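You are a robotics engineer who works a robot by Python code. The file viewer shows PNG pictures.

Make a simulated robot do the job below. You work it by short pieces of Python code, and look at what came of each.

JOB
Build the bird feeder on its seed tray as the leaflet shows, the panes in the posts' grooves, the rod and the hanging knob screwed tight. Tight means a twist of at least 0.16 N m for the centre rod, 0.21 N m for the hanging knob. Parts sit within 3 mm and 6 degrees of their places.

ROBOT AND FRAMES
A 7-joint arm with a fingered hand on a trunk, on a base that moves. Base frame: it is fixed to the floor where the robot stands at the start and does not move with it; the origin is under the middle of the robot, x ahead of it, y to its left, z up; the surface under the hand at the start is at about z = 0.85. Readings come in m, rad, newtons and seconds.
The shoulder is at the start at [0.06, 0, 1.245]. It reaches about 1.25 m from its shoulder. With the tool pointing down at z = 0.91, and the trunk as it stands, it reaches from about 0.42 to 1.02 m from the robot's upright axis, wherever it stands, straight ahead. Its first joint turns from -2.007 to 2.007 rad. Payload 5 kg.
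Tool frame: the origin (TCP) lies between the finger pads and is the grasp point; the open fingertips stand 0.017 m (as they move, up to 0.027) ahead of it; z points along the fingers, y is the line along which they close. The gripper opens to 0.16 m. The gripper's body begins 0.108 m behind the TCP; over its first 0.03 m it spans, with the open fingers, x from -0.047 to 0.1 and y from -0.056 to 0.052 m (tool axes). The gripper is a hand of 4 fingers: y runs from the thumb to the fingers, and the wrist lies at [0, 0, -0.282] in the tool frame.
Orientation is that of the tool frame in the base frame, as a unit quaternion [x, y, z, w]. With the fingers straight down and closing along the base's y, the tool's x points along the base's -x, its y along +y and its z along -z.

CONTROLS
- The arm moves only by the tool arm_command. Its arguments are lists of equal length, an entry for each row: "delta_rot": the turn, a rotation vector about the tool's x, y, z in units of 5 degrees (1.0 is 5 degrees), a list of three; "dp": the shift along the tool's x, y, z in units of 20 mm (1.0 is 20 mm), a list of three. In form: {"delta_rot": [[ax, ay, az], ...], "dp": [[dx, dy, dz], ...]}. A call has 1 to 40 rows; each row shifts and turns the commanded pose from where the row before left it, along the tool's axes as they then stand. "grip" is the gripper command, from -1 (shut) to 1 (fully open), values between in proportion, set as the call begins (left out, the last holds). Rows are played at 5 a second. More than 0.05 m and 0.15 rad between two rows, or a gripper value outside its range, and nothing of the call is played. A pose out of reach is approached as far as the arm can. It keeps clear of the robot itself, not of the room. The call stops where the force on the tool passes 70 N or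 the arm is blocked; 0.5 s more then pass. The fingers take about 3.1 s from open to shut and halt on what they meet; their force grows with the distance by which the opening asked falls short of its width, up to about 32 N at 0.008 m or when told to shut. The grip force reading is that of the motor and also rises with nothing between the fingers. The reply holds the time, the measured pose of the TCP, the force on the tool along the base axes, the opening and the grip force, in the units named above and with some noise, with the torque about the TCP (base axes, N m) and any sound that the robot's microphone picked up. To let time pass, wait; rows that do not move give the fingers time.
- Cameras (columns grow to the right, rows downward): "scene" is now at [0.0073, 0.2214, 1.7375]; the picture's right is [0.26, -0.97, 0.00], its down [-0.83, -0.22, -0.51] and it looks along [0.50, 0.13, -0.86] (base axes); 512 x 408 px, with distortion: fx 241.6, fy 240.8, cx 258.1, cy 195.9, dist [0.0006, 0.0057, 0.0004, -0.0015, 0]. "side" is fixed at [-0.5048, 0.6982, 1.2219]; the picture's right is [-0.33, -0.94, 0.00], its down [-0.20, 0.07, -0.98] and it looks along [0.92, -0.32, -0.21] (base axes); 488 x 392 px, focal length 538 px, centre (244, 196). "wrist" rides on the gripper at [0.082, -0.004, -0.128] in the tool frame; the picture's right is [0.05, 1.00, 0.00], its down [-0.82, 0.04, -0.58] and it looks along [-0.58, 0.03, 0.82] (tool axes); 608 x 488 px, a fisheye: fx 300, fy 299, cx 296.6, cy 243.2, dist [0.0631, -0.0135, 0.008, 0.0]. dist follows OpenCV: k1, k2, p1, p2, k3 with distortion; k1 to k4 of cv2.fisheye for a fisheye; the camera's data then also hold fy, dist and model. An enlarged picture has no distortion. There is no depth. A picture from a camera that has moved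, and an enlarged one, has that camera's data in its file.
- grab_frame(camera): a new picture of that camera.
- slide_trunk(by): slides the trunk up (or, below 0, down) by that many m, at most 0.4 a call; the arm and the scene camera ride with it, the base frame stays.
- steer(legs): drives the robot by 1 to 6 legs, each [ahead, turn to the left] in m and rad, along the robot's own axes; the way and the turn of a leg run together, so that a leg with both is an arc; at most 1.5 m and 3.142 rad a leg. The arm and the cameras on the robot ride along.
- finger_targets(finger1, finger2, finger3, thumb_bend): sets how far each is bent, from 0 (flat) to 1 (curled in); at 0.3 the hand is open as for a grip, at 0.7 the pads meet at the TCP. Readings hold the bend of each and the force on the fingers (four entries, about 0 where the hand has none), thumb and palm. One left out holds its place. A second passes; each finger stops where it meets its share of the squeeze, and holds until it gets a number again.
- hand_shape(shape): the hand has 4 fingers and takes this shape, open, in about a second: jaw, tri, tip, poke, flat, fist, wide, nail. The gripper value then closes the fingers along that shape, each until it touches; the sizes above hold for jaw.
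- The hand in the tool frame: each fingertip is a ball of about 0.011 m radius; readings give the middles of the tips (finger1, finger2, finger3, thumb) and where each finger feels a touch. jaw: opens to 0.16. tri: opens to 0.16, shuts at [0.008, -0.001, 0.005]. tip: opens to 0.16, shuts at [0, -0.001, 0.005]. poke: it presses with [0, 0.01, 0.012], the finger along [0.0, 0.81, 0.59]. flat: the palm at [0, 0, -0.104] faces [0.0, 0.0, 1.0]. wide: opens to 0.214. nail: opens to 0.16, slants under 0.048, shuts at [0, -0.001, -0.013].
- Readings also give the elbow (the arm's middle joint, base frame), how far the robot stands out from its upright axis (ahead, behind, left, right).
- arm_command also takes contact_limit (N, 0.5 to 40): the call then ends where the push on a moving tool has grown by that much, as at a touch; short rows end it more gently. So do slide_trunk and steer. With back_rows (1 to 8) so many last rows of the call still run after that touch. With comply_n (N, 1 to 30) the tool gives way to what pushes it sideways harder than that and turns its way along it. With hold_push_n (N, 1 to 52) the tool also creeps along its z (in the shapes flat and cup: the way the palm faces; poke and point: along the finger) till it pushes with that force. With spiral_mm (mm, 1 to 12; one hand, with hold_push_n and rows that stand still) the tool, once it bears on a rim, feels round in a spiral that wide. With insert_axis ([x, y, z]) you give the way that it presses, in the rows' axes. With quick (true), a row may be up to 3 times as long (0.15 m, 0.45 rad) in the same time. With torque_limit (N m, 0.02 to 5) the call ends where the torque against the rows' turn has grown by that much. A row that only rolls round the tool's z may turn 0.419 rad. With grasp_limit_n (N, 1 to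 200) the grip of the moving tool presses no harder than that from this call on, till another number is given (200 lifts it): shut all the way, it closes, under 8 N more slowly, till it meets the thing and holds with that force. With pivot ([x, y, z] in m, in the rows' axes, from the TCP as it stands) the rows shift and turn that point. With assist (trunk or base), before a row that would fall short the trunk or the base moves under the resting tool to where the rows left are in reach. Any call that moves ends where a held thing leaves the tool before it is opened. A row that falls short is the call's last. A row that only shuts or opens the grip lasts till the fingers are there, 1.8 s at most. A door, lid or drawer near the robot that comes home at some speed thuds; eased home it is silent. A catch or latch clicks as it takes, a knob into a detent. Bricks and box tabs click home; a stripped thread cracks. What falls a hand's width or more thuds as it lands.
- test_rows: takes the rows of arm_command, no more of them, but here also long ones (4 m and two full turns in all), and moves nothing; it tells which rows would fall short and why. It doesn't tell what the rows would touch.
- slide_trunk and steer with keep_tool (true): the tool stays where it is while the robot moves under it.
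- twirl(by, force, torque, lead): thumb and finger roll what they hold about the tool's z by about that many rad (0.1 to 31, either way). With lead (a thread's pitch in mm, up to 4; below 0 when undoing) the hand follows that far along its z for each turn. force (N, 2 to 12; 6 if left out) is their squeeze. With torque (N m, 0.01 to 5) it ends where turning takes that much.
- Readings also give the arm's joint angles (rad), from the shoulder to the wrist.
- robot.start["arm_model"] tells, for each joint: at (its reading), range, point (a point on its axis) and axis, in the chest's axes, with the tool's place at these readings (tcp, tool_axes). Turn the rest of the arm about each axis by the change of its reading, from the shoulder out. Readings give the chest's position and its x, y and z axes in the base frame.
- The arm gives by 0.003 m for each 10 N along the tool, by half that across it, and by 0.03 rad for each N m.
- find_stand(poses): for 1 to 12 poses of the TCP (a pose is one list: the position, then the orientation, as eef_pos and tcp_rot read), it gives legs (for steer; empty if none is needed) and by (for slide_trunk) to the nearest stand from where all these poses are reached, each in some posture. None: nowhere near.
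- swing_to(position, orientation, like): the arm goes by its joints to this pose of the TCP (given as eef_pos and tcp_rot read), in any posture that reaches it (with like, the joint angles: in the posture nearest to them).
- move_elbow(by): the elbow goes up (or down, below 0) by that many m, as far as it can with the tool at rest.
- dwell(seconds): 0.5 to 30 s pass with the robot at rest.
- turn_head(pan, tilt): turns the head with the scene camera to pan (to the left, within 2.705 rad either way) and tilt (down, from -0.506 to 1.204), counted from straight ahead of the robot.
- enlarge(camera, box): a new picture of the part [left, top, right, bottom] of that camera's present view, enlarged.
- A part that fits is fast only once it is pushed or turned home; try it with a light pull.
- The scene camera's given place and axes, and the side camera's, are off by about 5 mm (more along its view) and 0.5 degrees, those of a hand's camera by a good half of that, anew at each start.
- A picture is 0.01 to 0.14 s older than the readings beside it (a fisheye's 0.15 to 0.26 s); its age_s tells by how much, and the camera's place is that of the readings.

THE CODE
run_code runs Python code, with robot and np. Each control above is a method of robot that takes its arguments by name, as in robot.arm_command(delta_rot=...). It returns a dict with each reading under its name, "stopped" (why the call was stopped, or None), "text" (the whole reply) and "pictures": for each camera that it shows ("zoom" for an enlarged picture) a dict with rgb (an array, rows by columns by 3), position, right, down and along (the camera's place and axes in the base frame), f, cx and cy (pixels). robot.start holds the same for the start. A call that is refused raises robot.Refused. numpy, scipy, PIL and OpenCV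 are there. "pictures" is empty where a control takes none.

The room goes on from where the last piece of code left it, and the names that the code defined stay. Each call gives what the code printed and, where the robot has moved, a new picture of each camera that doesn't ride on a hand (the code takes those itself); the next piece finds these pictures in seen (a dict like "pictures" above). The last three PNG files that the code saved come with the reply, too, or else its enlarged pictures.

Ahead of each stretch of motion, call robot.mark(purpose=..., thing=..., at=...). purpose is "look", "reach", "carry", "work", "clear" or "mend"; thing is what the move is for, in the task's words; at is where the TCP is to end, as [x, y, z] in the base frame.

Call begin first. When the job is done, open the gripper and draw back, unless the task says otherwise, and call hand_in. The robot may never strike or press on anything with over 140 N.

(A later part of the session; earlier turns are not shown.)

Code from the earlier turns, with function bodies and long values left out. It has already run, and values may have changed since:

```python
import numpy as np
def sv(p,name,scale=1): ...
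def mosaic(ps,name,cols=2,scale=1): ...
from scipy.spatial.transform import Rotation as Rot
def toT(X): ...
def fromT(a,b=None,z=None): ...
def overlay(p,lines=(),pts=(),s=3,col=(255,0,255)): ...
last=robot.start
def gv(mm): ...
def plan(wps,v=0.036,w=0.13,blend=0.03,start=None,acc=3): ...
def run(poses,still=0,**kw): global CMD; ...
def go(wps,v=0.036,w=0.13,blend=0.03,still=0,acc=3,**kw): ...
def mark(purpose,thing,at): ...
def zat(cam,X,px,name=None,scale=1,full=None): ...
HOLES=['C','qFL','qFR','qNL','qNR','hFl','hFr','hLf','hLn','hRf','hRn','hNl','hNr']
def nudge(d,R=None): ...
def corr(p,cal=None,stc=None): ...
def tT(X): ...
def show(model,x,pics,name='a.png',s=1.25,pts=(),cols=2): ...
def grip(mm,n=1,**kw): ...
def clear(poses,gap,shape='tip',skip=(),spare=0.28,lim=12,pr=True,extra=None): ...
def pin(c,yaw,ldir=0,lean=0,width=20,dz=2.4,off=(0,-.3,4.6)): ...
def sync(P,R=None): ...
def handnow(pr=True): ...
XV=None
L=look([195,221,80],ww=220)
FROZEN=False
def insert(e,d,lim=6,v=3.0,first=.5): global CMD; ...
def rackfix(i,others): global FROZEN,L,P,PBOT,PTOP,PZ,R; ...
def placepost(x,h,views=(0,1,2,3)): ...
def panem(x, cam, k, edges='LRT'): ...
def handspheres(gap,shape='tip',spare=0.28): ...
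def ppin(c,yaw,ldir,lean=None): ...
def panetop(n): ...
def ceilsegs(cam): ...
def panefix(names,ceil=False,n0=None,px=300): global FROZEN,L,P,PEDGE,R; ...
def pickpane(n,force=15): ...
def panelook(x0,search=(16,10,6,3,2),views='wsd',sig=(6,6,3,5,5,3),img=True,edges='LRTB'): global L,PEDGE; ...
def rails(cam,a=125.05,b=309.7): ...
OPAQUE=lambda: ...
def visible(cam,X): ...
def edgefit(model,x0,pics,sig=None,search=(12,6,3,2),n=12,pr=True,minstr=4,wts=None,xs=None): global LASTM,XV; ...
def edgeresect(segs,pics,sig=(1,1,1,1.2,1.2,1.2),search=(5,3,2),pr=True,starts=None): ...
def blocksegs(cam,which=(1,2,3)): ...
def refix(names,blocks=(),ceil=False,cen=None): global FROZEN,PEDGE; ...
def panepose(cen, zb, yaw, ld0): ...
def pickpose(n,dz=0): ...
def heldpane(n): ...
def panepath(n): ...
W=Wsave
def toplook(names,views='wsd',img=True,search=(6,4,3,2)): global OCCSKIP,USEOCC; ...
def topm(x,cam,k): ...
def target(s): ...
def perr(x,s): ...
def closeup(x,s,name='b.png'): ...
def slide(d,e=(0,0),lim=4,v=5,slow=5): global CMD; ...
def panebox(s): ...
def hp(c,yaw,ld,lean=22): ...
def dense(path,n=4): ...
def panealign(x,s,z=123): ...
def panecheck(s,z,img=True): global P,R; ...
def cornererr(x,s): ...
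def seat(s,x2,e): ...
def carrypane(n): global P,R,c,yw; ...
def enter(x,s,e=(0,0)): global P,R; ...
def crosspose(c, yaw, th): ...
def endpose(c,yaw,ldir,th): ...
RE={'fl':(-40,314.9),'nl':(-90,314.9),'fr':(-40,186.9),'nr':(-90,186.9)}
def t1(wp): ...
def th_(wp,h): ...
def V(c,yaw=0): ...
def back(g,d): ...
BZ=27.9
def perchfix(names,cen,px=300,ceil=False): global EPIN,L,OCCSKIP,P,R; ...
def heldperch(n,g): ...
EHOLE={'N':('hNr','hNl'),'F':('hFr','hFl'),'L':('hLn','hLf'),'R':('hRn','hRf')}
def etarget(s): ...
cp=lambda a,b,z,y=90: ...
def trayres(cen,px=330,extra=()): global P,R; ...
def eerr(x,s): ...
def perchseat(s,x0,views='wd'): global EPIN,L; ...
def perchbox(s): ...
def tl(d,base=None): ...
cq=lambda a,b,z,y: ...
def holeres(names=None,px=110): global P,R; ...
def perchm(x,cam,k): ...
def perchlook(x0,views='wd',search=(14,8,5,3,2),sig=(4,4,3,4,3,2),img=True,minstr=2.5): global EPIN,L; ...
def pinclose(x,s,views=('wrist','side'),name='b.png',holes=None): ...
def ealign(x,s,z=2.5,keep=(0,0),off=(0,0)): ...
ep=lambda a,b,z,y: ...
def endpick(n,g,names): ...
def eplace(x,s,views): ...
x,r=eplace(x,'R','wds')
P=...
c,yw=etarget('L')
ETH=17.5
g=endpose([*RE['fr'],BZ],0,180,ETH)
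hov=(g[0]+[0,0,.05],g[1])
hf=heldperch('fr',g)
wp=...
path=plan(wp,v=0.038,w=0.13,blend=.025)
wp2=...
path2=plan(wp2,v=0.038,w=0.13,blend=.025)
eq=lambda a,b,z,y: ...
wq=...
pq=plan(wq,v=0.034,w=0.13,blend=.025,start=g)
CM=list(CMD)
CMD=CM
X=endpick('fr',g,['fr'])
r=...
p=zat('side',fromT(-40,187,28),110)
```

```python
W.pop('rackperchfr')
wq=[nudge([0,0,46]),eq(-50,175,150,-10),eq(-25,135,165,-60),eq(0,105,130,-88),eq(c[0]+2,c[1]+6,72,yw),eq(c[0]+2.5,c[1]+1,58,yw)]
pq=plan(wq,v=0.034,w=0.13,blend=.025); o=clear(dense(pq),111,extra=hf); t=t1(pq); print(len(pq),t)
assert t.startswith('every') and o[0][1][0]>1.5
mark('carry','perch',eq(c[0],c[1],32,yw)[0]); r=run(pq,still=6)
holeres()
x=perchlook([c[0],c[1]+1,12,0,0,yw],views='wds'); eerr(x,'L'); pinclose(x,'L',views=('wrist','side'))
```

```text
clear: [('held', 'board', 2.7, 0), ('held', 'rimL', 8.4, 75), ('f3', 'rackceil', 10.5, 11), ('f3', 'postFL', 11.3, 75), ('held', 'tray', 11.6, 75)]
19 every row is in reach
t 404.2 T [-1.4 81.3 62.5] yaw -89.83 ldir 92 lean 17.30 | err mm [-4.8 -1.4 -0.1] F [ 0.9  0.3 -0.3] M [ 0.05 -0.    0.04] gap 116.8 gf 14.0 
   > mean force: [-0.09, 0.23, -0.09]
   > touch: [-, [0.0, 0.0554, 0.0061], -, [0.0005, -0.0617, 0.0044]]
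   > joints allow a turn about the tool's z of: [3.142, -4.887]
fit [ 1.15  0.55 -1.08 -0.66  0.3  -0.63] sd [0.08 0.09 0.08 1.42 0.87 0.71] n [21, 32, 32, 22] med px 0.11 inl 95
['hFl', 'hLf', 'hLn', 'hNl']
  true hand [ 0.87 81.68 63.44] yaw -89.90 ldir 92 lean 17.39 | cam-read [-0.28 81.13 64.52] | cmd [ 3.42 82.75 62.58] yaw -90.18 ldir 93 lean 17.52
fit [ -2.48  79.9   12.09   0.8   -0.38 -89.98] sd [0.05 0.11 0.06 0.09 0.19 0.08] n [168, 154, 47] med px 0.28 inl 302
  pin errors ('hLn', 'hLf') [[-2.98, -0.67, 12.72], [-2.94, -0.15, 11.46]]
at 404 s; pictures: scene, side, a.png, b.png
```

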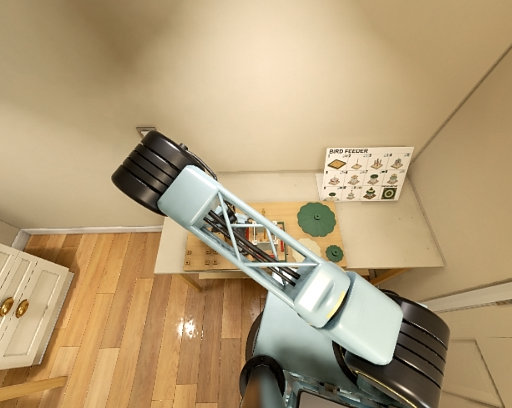

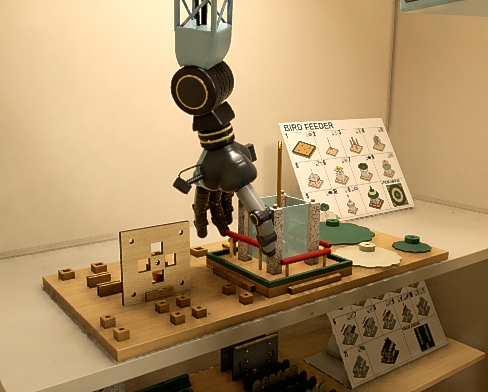

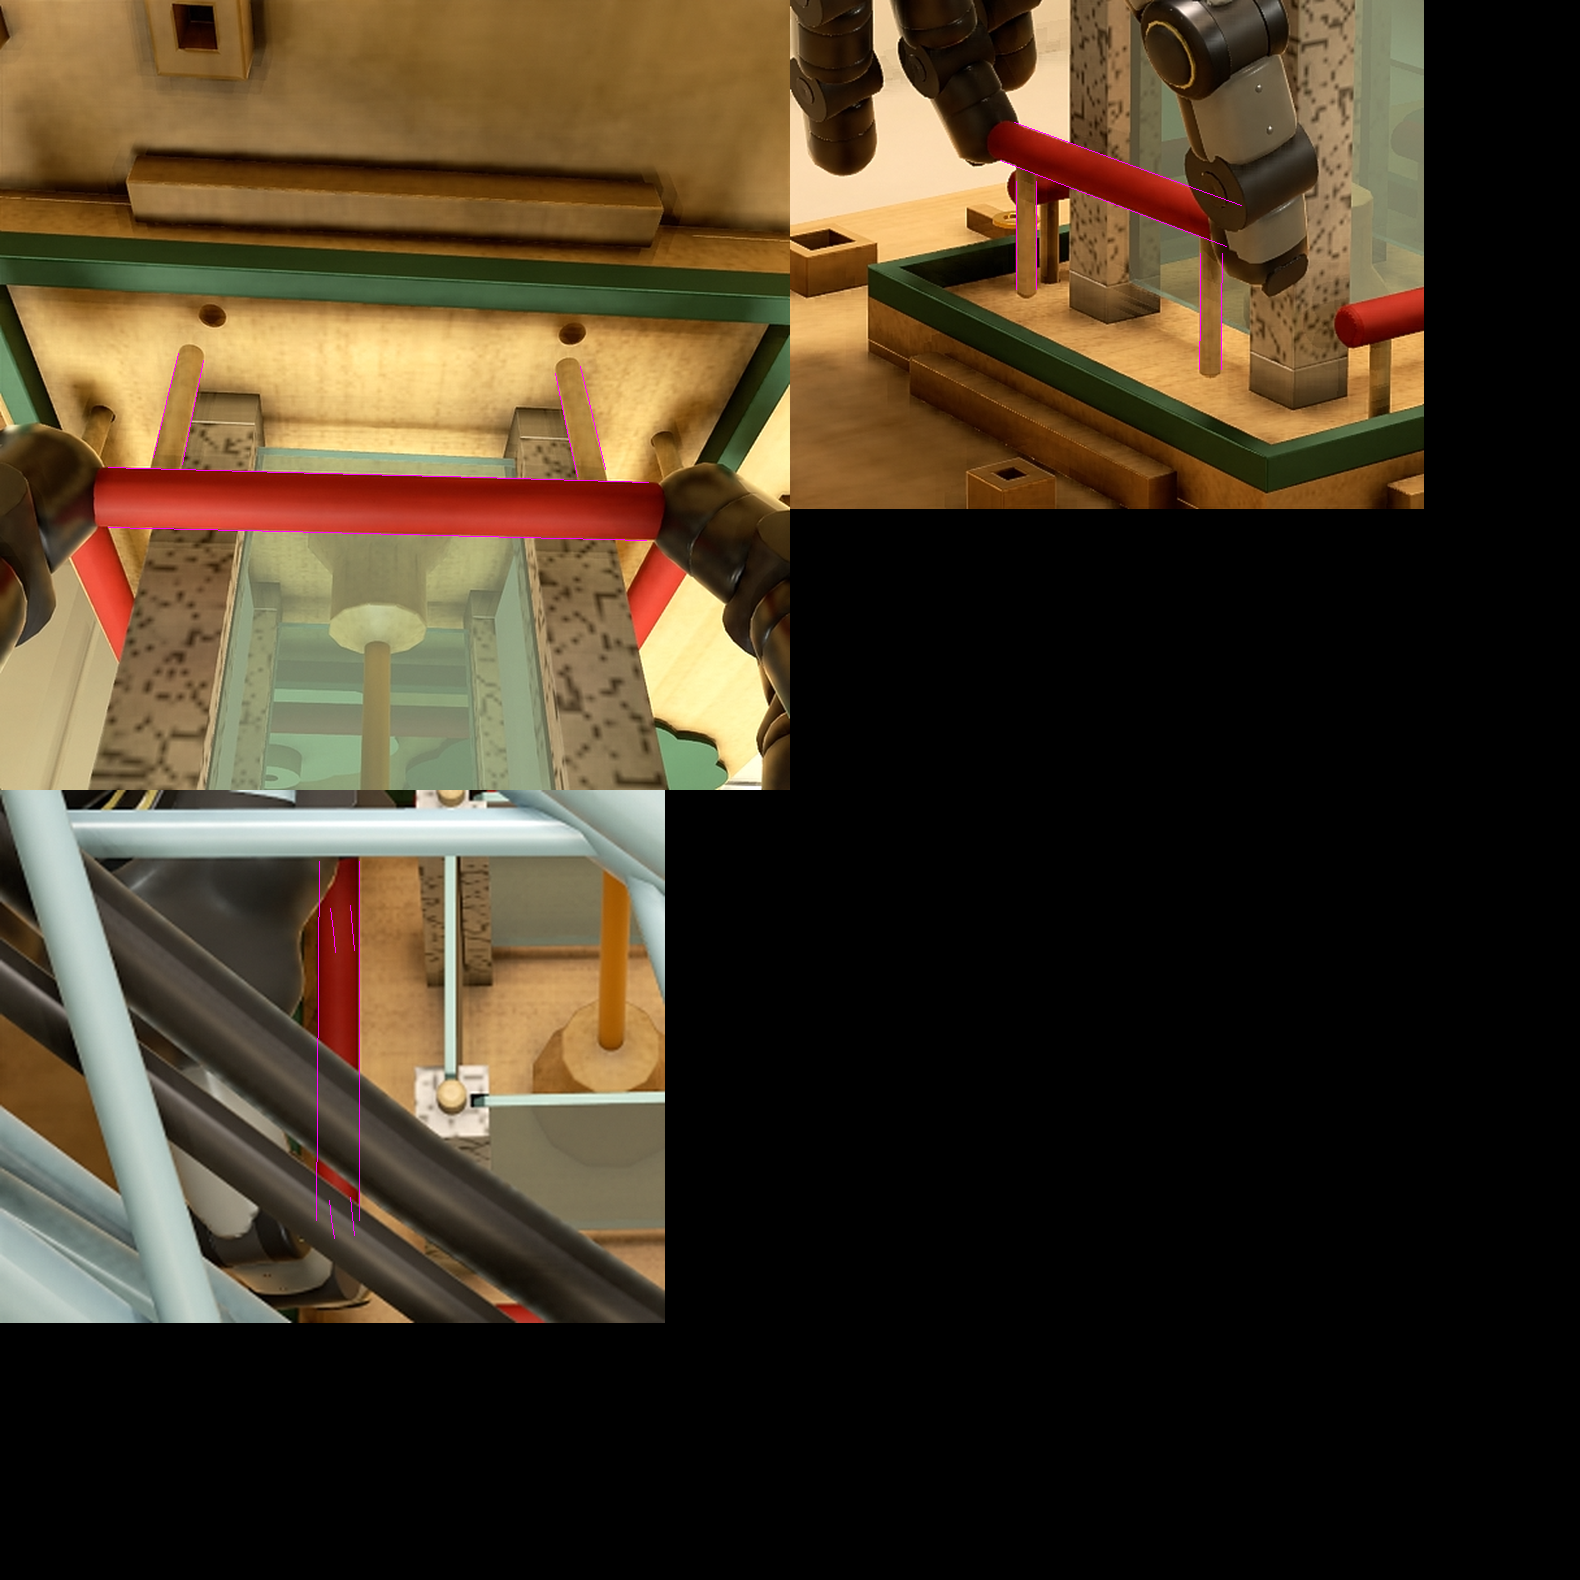

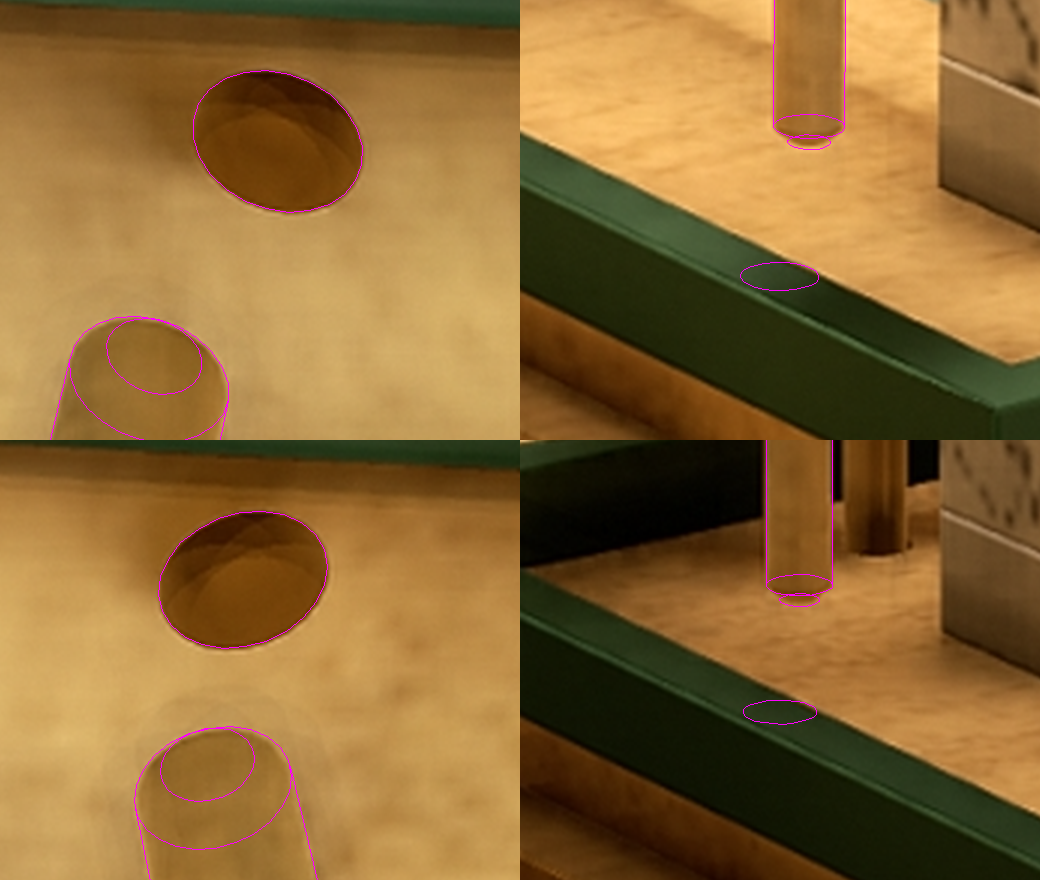

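```python
x,r=eplace(x,'L','wd')
if r is not None:
    P,R=handnow(); x2=perchseat('L',[x[0],x[1],-14,0,0,x[5]],views='d'); print(r['bend'])
```

```text
t 405.9 T [ 1.9 84.5 54.3] yaw -90.66 ldir 95 lean 17.49 | err mm [-3.8  1.   1.3] F [-0.1 -0.3  0.3] M [-0.02  0.02  0.02] gap 116.8 gf 13.8 
   > mean force: [-0.15, 0.13, -0.01]
   > touch: [-, [0.0005, 0.055, 0.0065], -, [0.0007, -0.061, 0.0035]]
   > joints allow a turn about the tool's z of: [3.142, -4.887]
fit [ 0.84  0.53 -1.04  0.37  0.74 -0.81] sd [0.1  0.13 0.12 1.74 1.25 1.01] n [23, 25, 23] med px 0.25 inl 57
['hFl', 'hLf', 'hLn']
  true hand [ 3.87 83.21 53.87] yaw -90.57 ldir 95 lean 17.57 | cam-read [ 3.04 82.68 54.9 ] | cmd [ 5.69 83.46 53.05] yaw -90.63 ldir 95 lean 17.95
fit [  1.39  81.55   2.37  -0.12  -0.71 -90.56] sd [0.05 0.14 0.12 0.09 0.32 0.09] n [168, 150] med px 0.30 inl 251
  pin errors ('hLn', 'hLf') [[0.88, 1.44, 2.29], [0.92, 1.05, 2.46]]
at 406 s; pictures: scene, side, b.png
```

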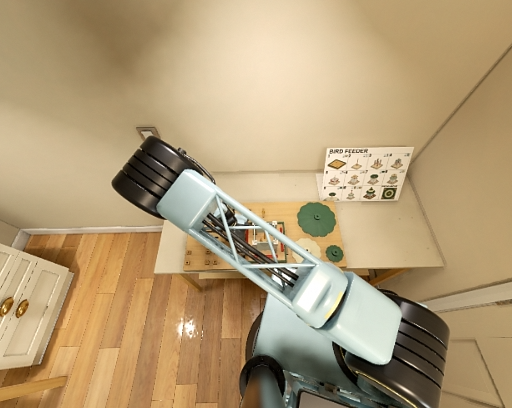

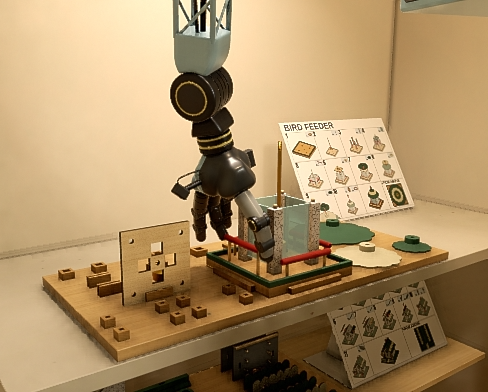

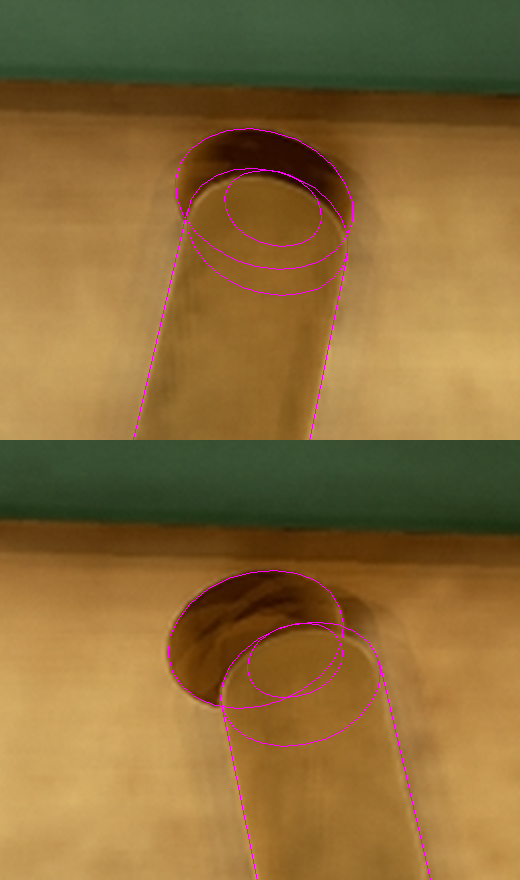

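```python
sync(P); r=insert([0.8,1.05],18,lim=4,v=2.5); r=run([],still=2)
P,R=handnow(); x2=perchseat('L',[c[0],c[1],-14,0,0,yw],views='d'); print(r['bend'])
p=zat('wrist',fromT(0,80,15),260); sv(p,'b.png',1.2)
```

```text
t 408.1 T [ 1.5 81.9 36.2] yaw -90.73 ldir 95 lean 17.57 | err mm [-1.6 -0.3  0.3] F [-0.7  0.5  4.1] M [-0.03  0.12 -0.03] gap 116.7 gf 14.1 
   > touch: [-, [0.0002, 0.0548, 0.0056], -, [-0.0008, -0.0615, 0.0042]]
   > joints allow a turn about the tool's z of: [3.142, -4.887]
   went down 18.1
t 408.6 T [ 1.5 82.  36.3] yaw -90.66 ldir 95 lean 17.45 | err mm [-1.6 -0.2  0.4] F [ 0.3 -0.3  2.7] M [0.01 0.06 0.03] gap 116.7 gf 14.0 
   > mean force: [0.63, -0.25, 3.13]
   > touch: [-, [0.0001, 0.0544, 0.0073], -, [0.0007, -0.061, 0.0044]]
   > joints allow a turn about the tool's z of: [3.142, -4.887]
  true hand [ 1.89 82.99 37.12] yaw -90.45 ldir 95 lean 17.51 | cam-read [ 1.89 82.99 37.12] | cmd [ 3.07 82.16 35.87] yaw -90.63 ldir 95 lean 17.95
fit [  0.8   80.23 -14.45   0.02   0.28 -90.44] sd [0.81 0.62 0.37 0.15 0.6  0.1 ] n [149] med px 0.32 inl 128
[0.25, 0.44, 0.27, 0.38]
at 409 s; pictures: scene, side, a.png, b.png
```

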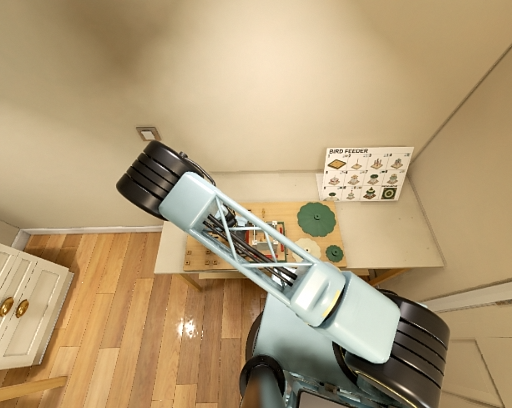

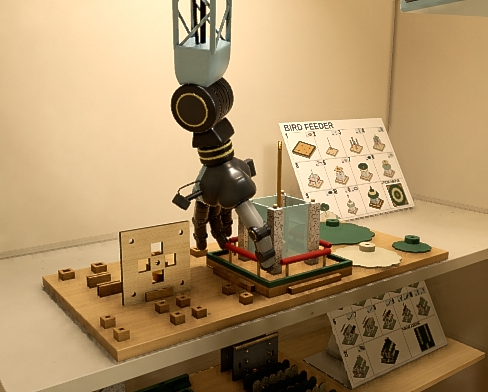

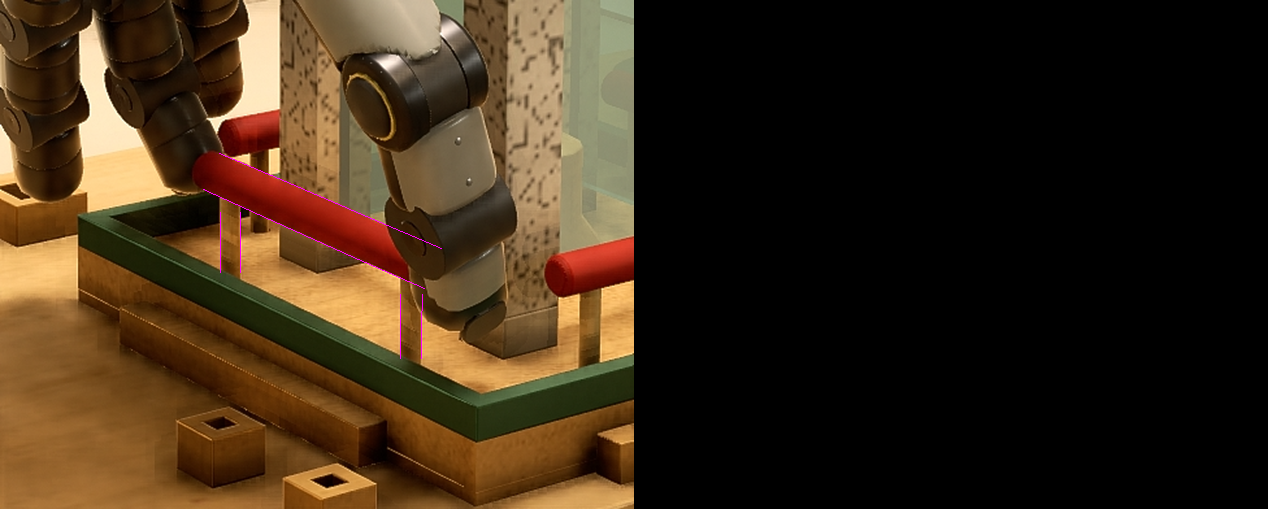

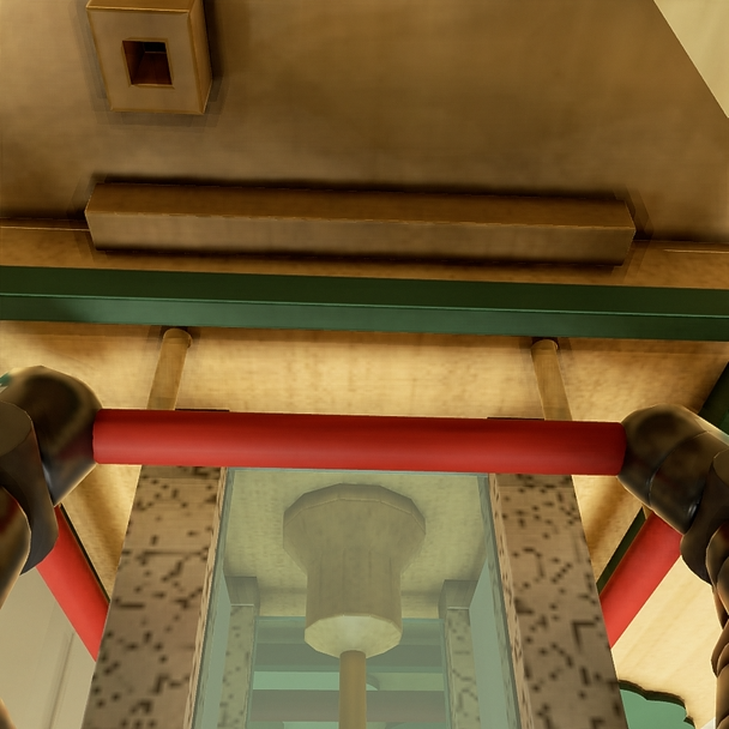

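```python
perchbox('L')
CM0=np.eye(3); CD=dict(h=62,t=4,rc=5,rh=4.5,w=11,wo=24)
def cframe(x): return np.array(x[:3],float),Rot.from_rotvec(np.radians(x[3:6])).as_matrix()@CM0
CPARTS='ECHW'
def ceilm(x,cam,k):
    c,M=cframe(x); f=lambda *v:c+M@np.array(v,float); cv_,Mv=cframe(XV if XV is not None and not FROZEN else x); lc=(cam-cv_)@Mv
    h,t,rc,rh,w,wo=x[6:12] if len(x)>6 else [CD[k] for k in ('h','t','rc','rh','w','wo')]
    sn=1 if lc[2]>0 else -1; S=[]; face=abs(lc[2])>0.25*np.linalg.norm(lc)
    for u,v in ((1,0),(-1,0),(0,1),(0,-1)):
        vis=u*lc[0]+v*lc[1]>62
        for zz in ((sn,-sn) if vis else (sn,)):
            for p0,p1 in ((-58,-20),(-20,20),(20,58)):
                if 'E' in CPARTS: S.append((f(u*h+v*p0,v*h+u*p0,zz*t),f(u*h+v*p1,v*h+u*p1,zz*t)))
    if face:
        ci=lambda u,v,r,n=8:[(f(u+r*np.cos(a),v+r*np.sin(a),sn*t),f(u+r*np.cos(a+.3),v+r*np.sin(a+.3),sn*t)) for a in np.arange(n)*2*np.pi/n]
        if 'C' in CPARTS: S+=ci(0,0,rc)
        if 'H' in CPARTS:
            for u in (45,-45):
                for v in (45,-45): S+=ci(u,v,rh)
        if 'W' in CPARTS:
            for u,v in ((wo,0),(-wo,0),(0,wo),(0,-wo)):
                for p,q in ((1,0),(-1,0),(0,1),(0,-1)): S.append((f(u+p*w+q*8,v+q*w+p*8,sn*t),f(u+p*w-q*8,v+q*w-p*8,sn*t)))
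    return S
CM0=Rot.from_rotvec([0,-np.pi/2,0]).as_matrix()
Lp=[zat('side',fromT(15,250,44),140),zat('scene',fromT(15,250,44),55)]
OCCSKIP=['rackceil']
xc=edgefit(ceilm,[15.1,250.6,43.7,0,0,0,62,4,5,4.5,11,24],Lp,sig=[1,1,1,.5,2,.5]+[.7]*6,search=(6,4,3,2),n=4); OCCSKIP=[]
show(ceilm,xc,Lp,s=1.5)
```

```text
fit [ 14.78 249.95  43.78  -0.     0.19  -0.06  61.97   3.66   4.16   4.19  10.88  23.97] sd [0.12 0.06 0.07 0.07 0.1  0.12 0.08 0.11 0.1  0.06 0.07 0.09] n [279, 120] med px 0.19 inl 327
at 409 s; pictures: a.png
```

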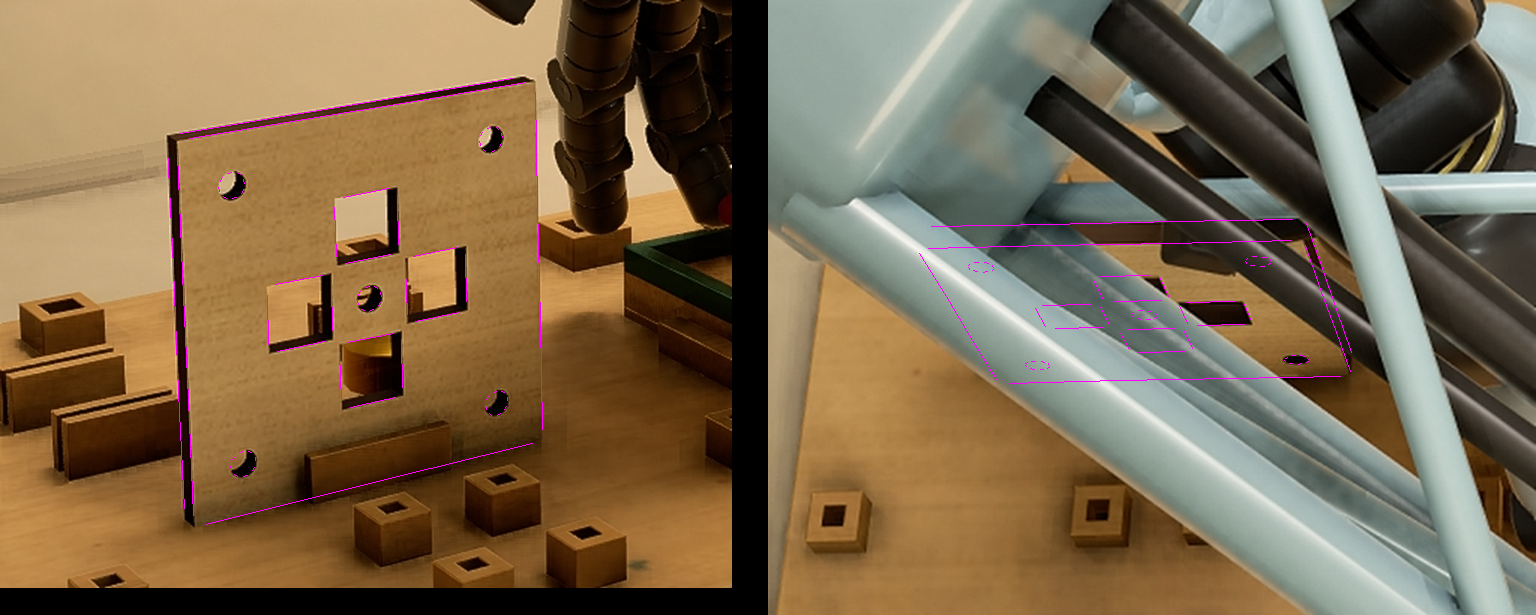

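```python
CD.update(t=3.9,rc=4.3,rh=4.3); XC0=np.array([15.0,250,43.8,0,0,0])
def cpose(c,tilt,yaw=0):   # tilt: lean toward +a (deg), negative toward -a
    p,R=pin(c,yaw,0 if tilt>=0 else 180,abs(tilt),width=122,dz=2.0,off=(0,-1.8,4.9)); return p,R
g=cpose(XC0[:3],-55); pre=back(g,45)
wp=[nudge([0,4,52]),endpose([-40,125,165],-70,110,18),endpose([-85,225,150],-20,170,35),back(g,85),pre]
path=plan(wp,v=0.036,w=0.13,blend=.025); o=clear(dense(path),140); print(len(path),t1(path))
clear([back(g,d) for d in range(0,46,5)],138)
Pp=np.array([[15,250+u,43.8+v] for u in np.linspace(-58,58,13) for v in np.linspace(-58,58,13)]); hc=np.c_[(tT(Pp)-g[0])@g[1]*1000,np.full(len(Pp),4)]
wq=[cpose([15,250,85],-55),cpose([10,215,190],-25),cpose([3,100,268],20),cpose([0,5,262],35),cpose([0,0,246],35)]
pq=plan(wq,v=0.034,w=0.13,blend=.025,start=g)
CM=list(CMD); CMD=list(g); o=clear(dense(pq),120,extra=hc,skip=('rackceil',)); CMD=CM
print(len(pq),t1(path[::3]+[pre,g]+pq+[cpose([0,0,124],35)]))
clear([cpose([0,0,z],35) for z in range(124,246,6)],136)
```

```text
clear: [('f3', 'perchF', 6.1, 0), ('th', 'perchL', 6.7, 0), ('th', 'perchN', 8.7, 0), ('f3', 'postFL', 8.8, 0), ('f1', 'rimF', 9.5, 0), ('f1', 'rimL', 9.5, 0), ('f2', 'perchF', 9.7, 0), ('th', 'rimL', 11.8, 0)]
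19 every row is in reach
clear: [('th', 'rackceil', 4.9, 0), ('f2', 'rackceil', 6.7, 0), ('f3', 'rackceil', 10.7, 0)]
clear: [('held', 'board', 3.1, 0), ('held', 'rod', 10.0, 67), ('held', 'knob', 10.6, 0)]
17 every row is in reach
clear: all > 12
at 409 s; pictures: scene, side
```

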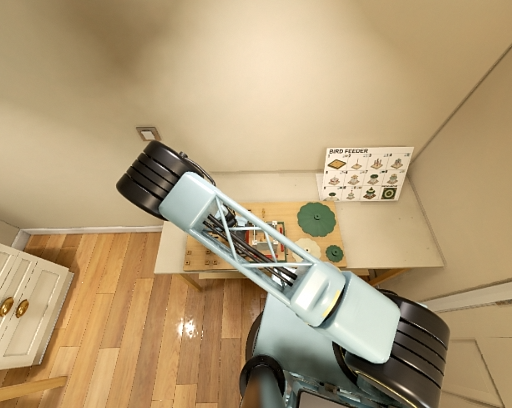

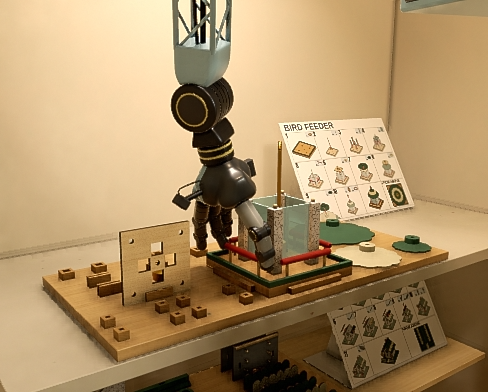

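```python
mark('clear','perch',wp[0][0]); r=grip(132)
mark('reach','ceiling plate',g[0]); r=run(path,still=6,grip=gv(141))
def ceilfix():
    global P,R,L,FROZEN,OCCSKIP
    L=[zat('wrist',fromT(*XC0[:3]),330)]; FROZEN=True; OCCSKIP=['rackceil']
    segs=lambda cam:ceilm(XC0,cam,0)
    edgeresect(segs,L,search=(10,6,4,3,2),starts=[(0,0,0),(1.5,0,0),(1,1,0),(1,-1,0)]); P,R=handnow(); 
    overlay(L[0],[tT(np.array(s)) for s in segs(toT(corr(L[0])['position']))],s=1.6).save('a.png'); FROZEN=False; OCCSKIP=[]
ceilfix()
p=zat('scene',fromT(0,0,30),70); sv(p,'b.png',1.5)
```

```text
t 410.4 T [ 1.  80.1 35.4] yaw -90.57 ldir 95 lean 17.50 | err mm [-2.  -2.  -0.5] F [0.7 0.2 0.2] M [-0.03 -0.05  0.02] gap 132.8 gf 0.0 
   > mean force: [0.02, 0.17, 0.8]
   > joints allow a turn about the tool's z of: [3.142, -4.887]
t 417.5 T [-26.3 251.3  73. ] yaw 0.08 ldir -179 lean 55.13 | err mm [-0.4  0.2  0.6] F [0.  0.5 0.4] M [ 0.01 -0.02 -0.03] gap 139.2 gf 0.1 
   > mean force: [-0.01, 0.03, -0.14]
   > joints allow a turn about the tool's z of: [2.094, -0.524]
fit [ 1.81  2.24 -1.04 -2.7  -0.06 -0.05] sd [0.09 0.06 0.05 0.53 1.04 1.05] n [780] med px 0.13 inl 708
  true hand [-24.72 251.33  73.32] yaw 0.24 ldir -179 lean 55.14 | cam-read [-26.54 249.09  74.35] | cmd [-25.89 251.1   72.43] yaw 0.42 ldir -179 lean 55.00
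at 418 s; pictures: scene, side, a.png, b.png
```

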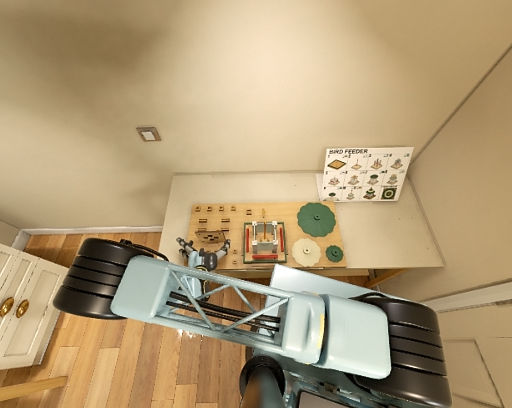

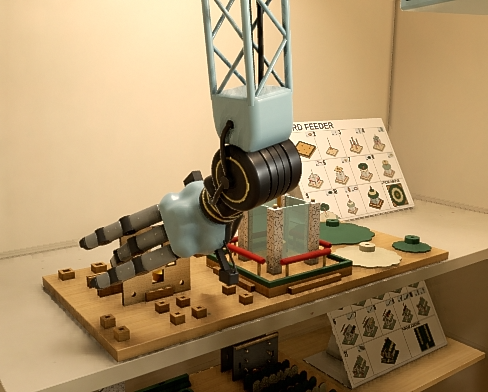

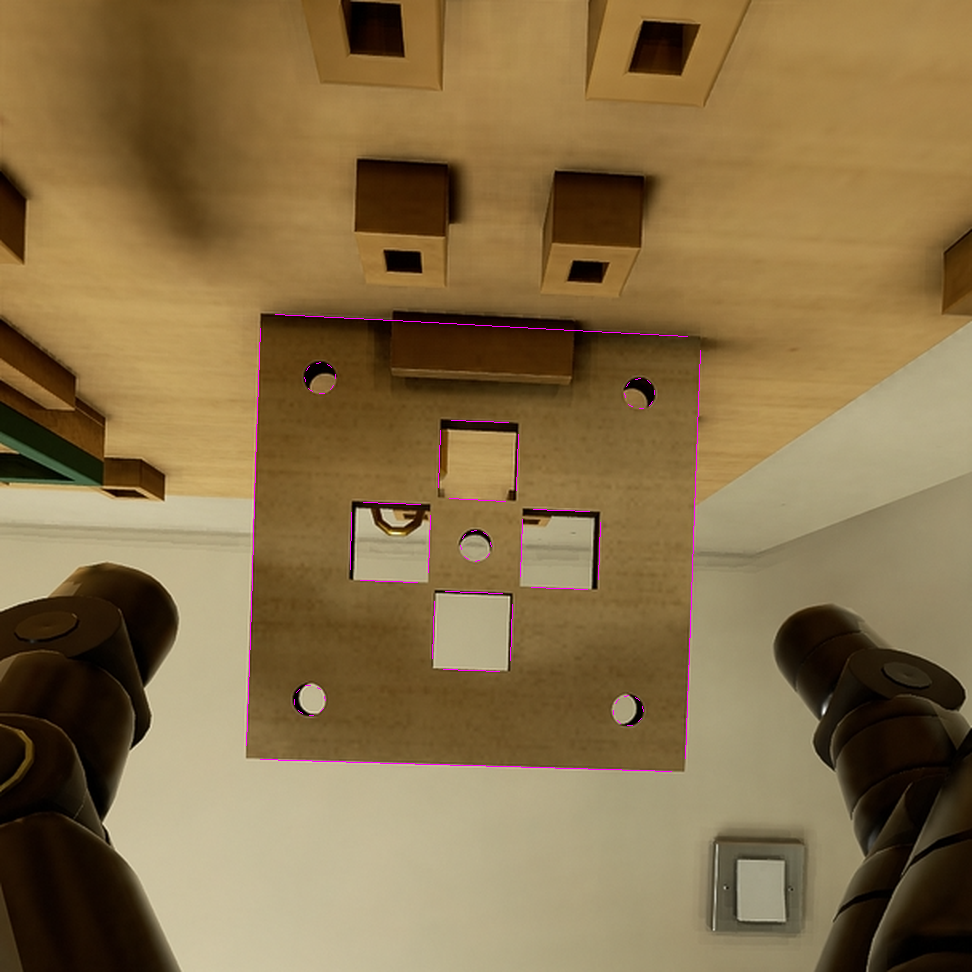

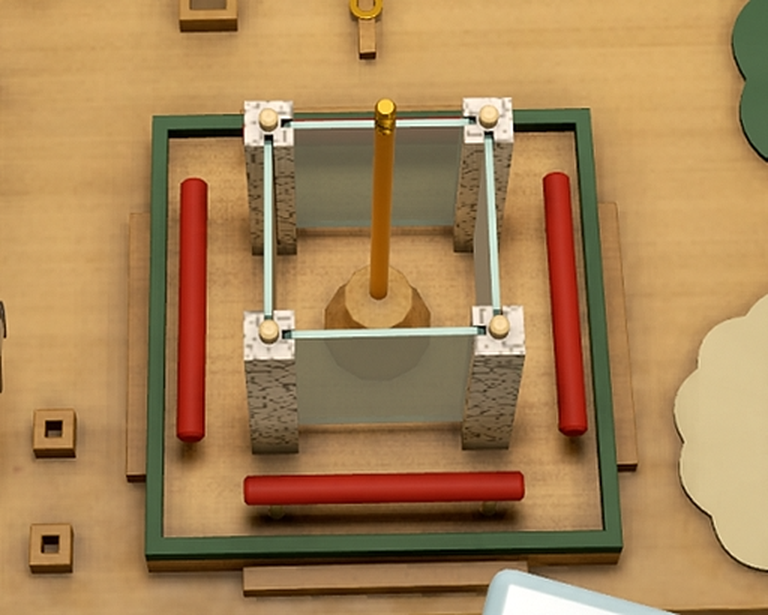

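```python
SC1=[zat('scene',fromT(0,0,170),50)]
sync(P); r=go([g],v=0.011,acc=3,still=5)
ceilfix()
tips=np.array(last['fingertips'])[[1,3]]; X=toT(P+tips@R.T); print('tips',X.round(1).tolist(),'plate',XC0[:3])
if abs(X[:,0]-15).max()<1.5 and abs(X[:,2]-43.8).max()<2.5:
    r=grip(0,grasp_limit_n=24); print(r['fingertips'],r['finger forces'],r['bend'])
```

```text
t 420.0 T [  9.4 249.4  45.5] yaw 0.08 ldir -179 lean 55.13 | err mm [-1.5 -2.4 -1.1] F [-0.  -0.5  0.5] M [ 0.01 -0.01 -0.04] gap 139.2 gf 0.0 
   > mean force: [0.23, 0.23, 0.0]
   > joints allow a turn about the tool's z of: [2.094, -0.698]
fit [ 2.22 -0.72  0.8  -2.42 -0.4  -1.53] sd [0.05 0.03 0.03 0.48 0.97 0.99] n [802] med px 0.30 inl 629
  true hand [ 11.35 250.83  45.59] yaw 0.20 ldir -179 lean 55.13 | cam-read [  9.13 251.55  44.8 ] | cmd [ 10.97 251.73  46.62] yaw 0.42 ldir -179 lean 55.00
tips [[15.6, 332.1, 42.4], [15.1, 167.8, 43.0]] plate [ 15.  250.   43.8]
t 421.7 T [  9.3 249.2  45.6] yaw 0.08 ldir -179 lean 55.13 | err mm [-1.7 -2.5 -1. ] F [ 0.2 -0.3  0.3] M [-0.06  0.01  0.  ] gap 116.0 gf 24.0 
   > mean force: [0.05, 0.15, 0.14]
   > touch: [-, [0.0008, 0.0592, 0.0063], -, [-0.0004, -0.065, 0.003]]
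   > joints allow a turn about the tool's z of: [2.094, -0.698]
[[0.0305, 0.1088, -0.0014], [0.0003, 0.0658, 0.0073], [-0.0294, 0.1113, -0.0053], [-0.0002, -0.0737, 0.0043]] [0.0, 24.3, 0.0, 0.1, 24.5, 0.0] [0.14, 0.42, 0.12, 0.4]
at 422 s; pictures: scene, side, a.png
```

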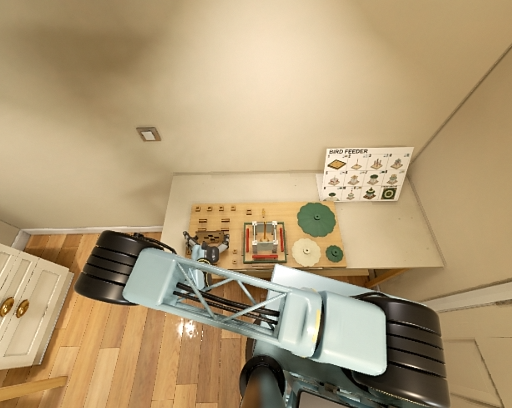

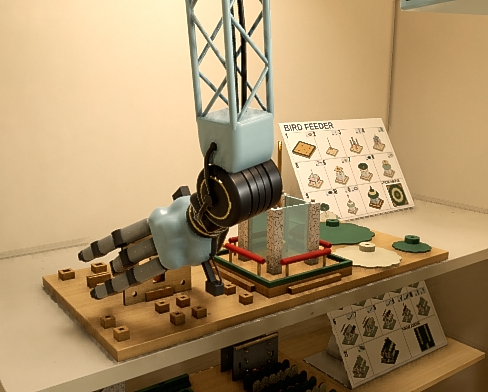

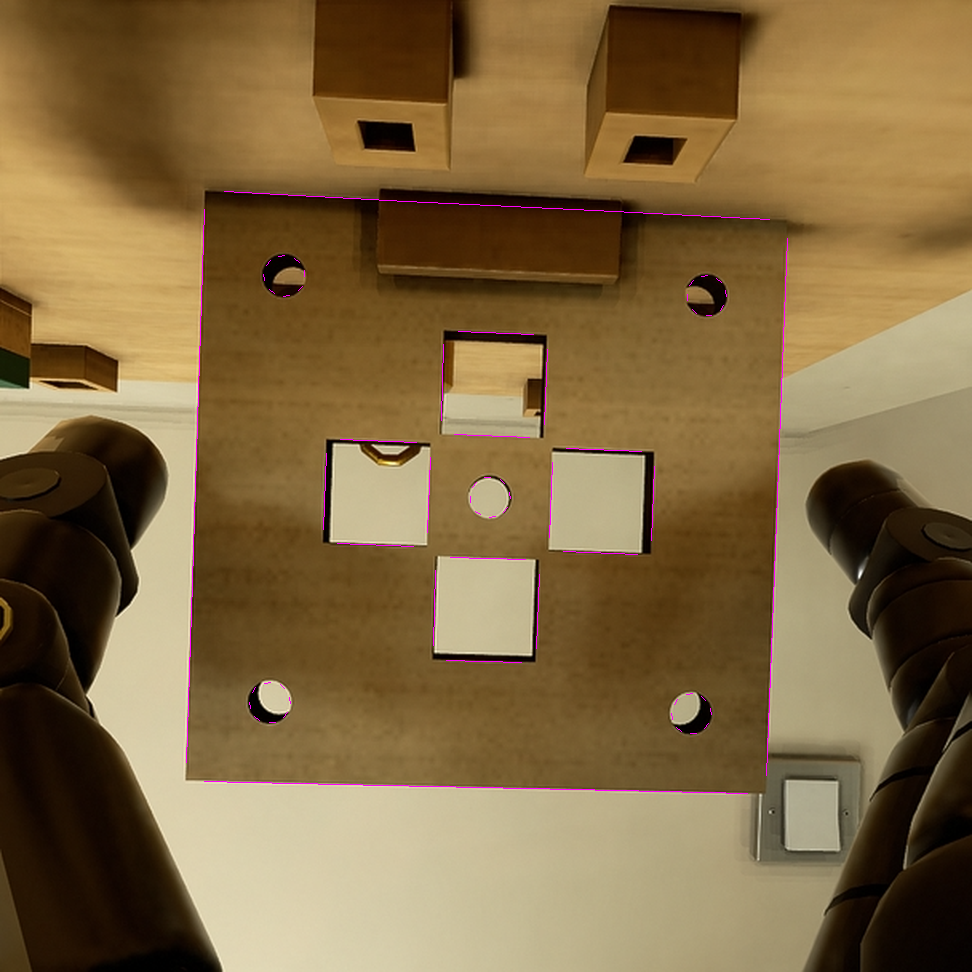

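```python
W.pop('rackceil')
wq=[nudge([0,0,42]),cpose([10,215,190],-25),cpose([3,100,272],20),cpose([0,6,266],35),cpose([0,1,250],35)]
pq=plan(wq,v=0.034,w=0.13,blend=.022); o=clear(dense(pq),118,extra=hc); t=t1(pq); print(len(pq),t)
assert t.startswith('every') and o[0][1][0]>1.5
mark('carry','ceiling plate',cpose([0,0,124],35)[0]); r=run(pq,still=6)
mosaic([zat('wrist',fromT(0,0,250),330),zat('side',fromT(0,0,235),110),zat('scene',fromT(0,0,250),55)],'a.png',scale=1.3)
```

```text
clear: [('held', 'board', 3.1, 0), ('held', 'knob', 10.6, 0)]
17 every row is in reach
t 426.5 T [  0.7   1.2 252.1] yaw -0.01 ldir -2 lean 34.91 | err mm [-2.2 -1.5 -1.9] F [ 0.8  0.2 -0.3] M [-0.02  0.05 -0.03] gap 121.9 gf 23.7 
   > mean force: [0.27, -0.01, -0.75]
   > touch: [-, [-0.0003, 0.0595, 0.0063], -, [0.0001, -0.0646, 0.0044]]
   > joints allow a turn about the tool's z of: [2.094, -4.538]
at 427 s; pictures: scene, side, a.png
```

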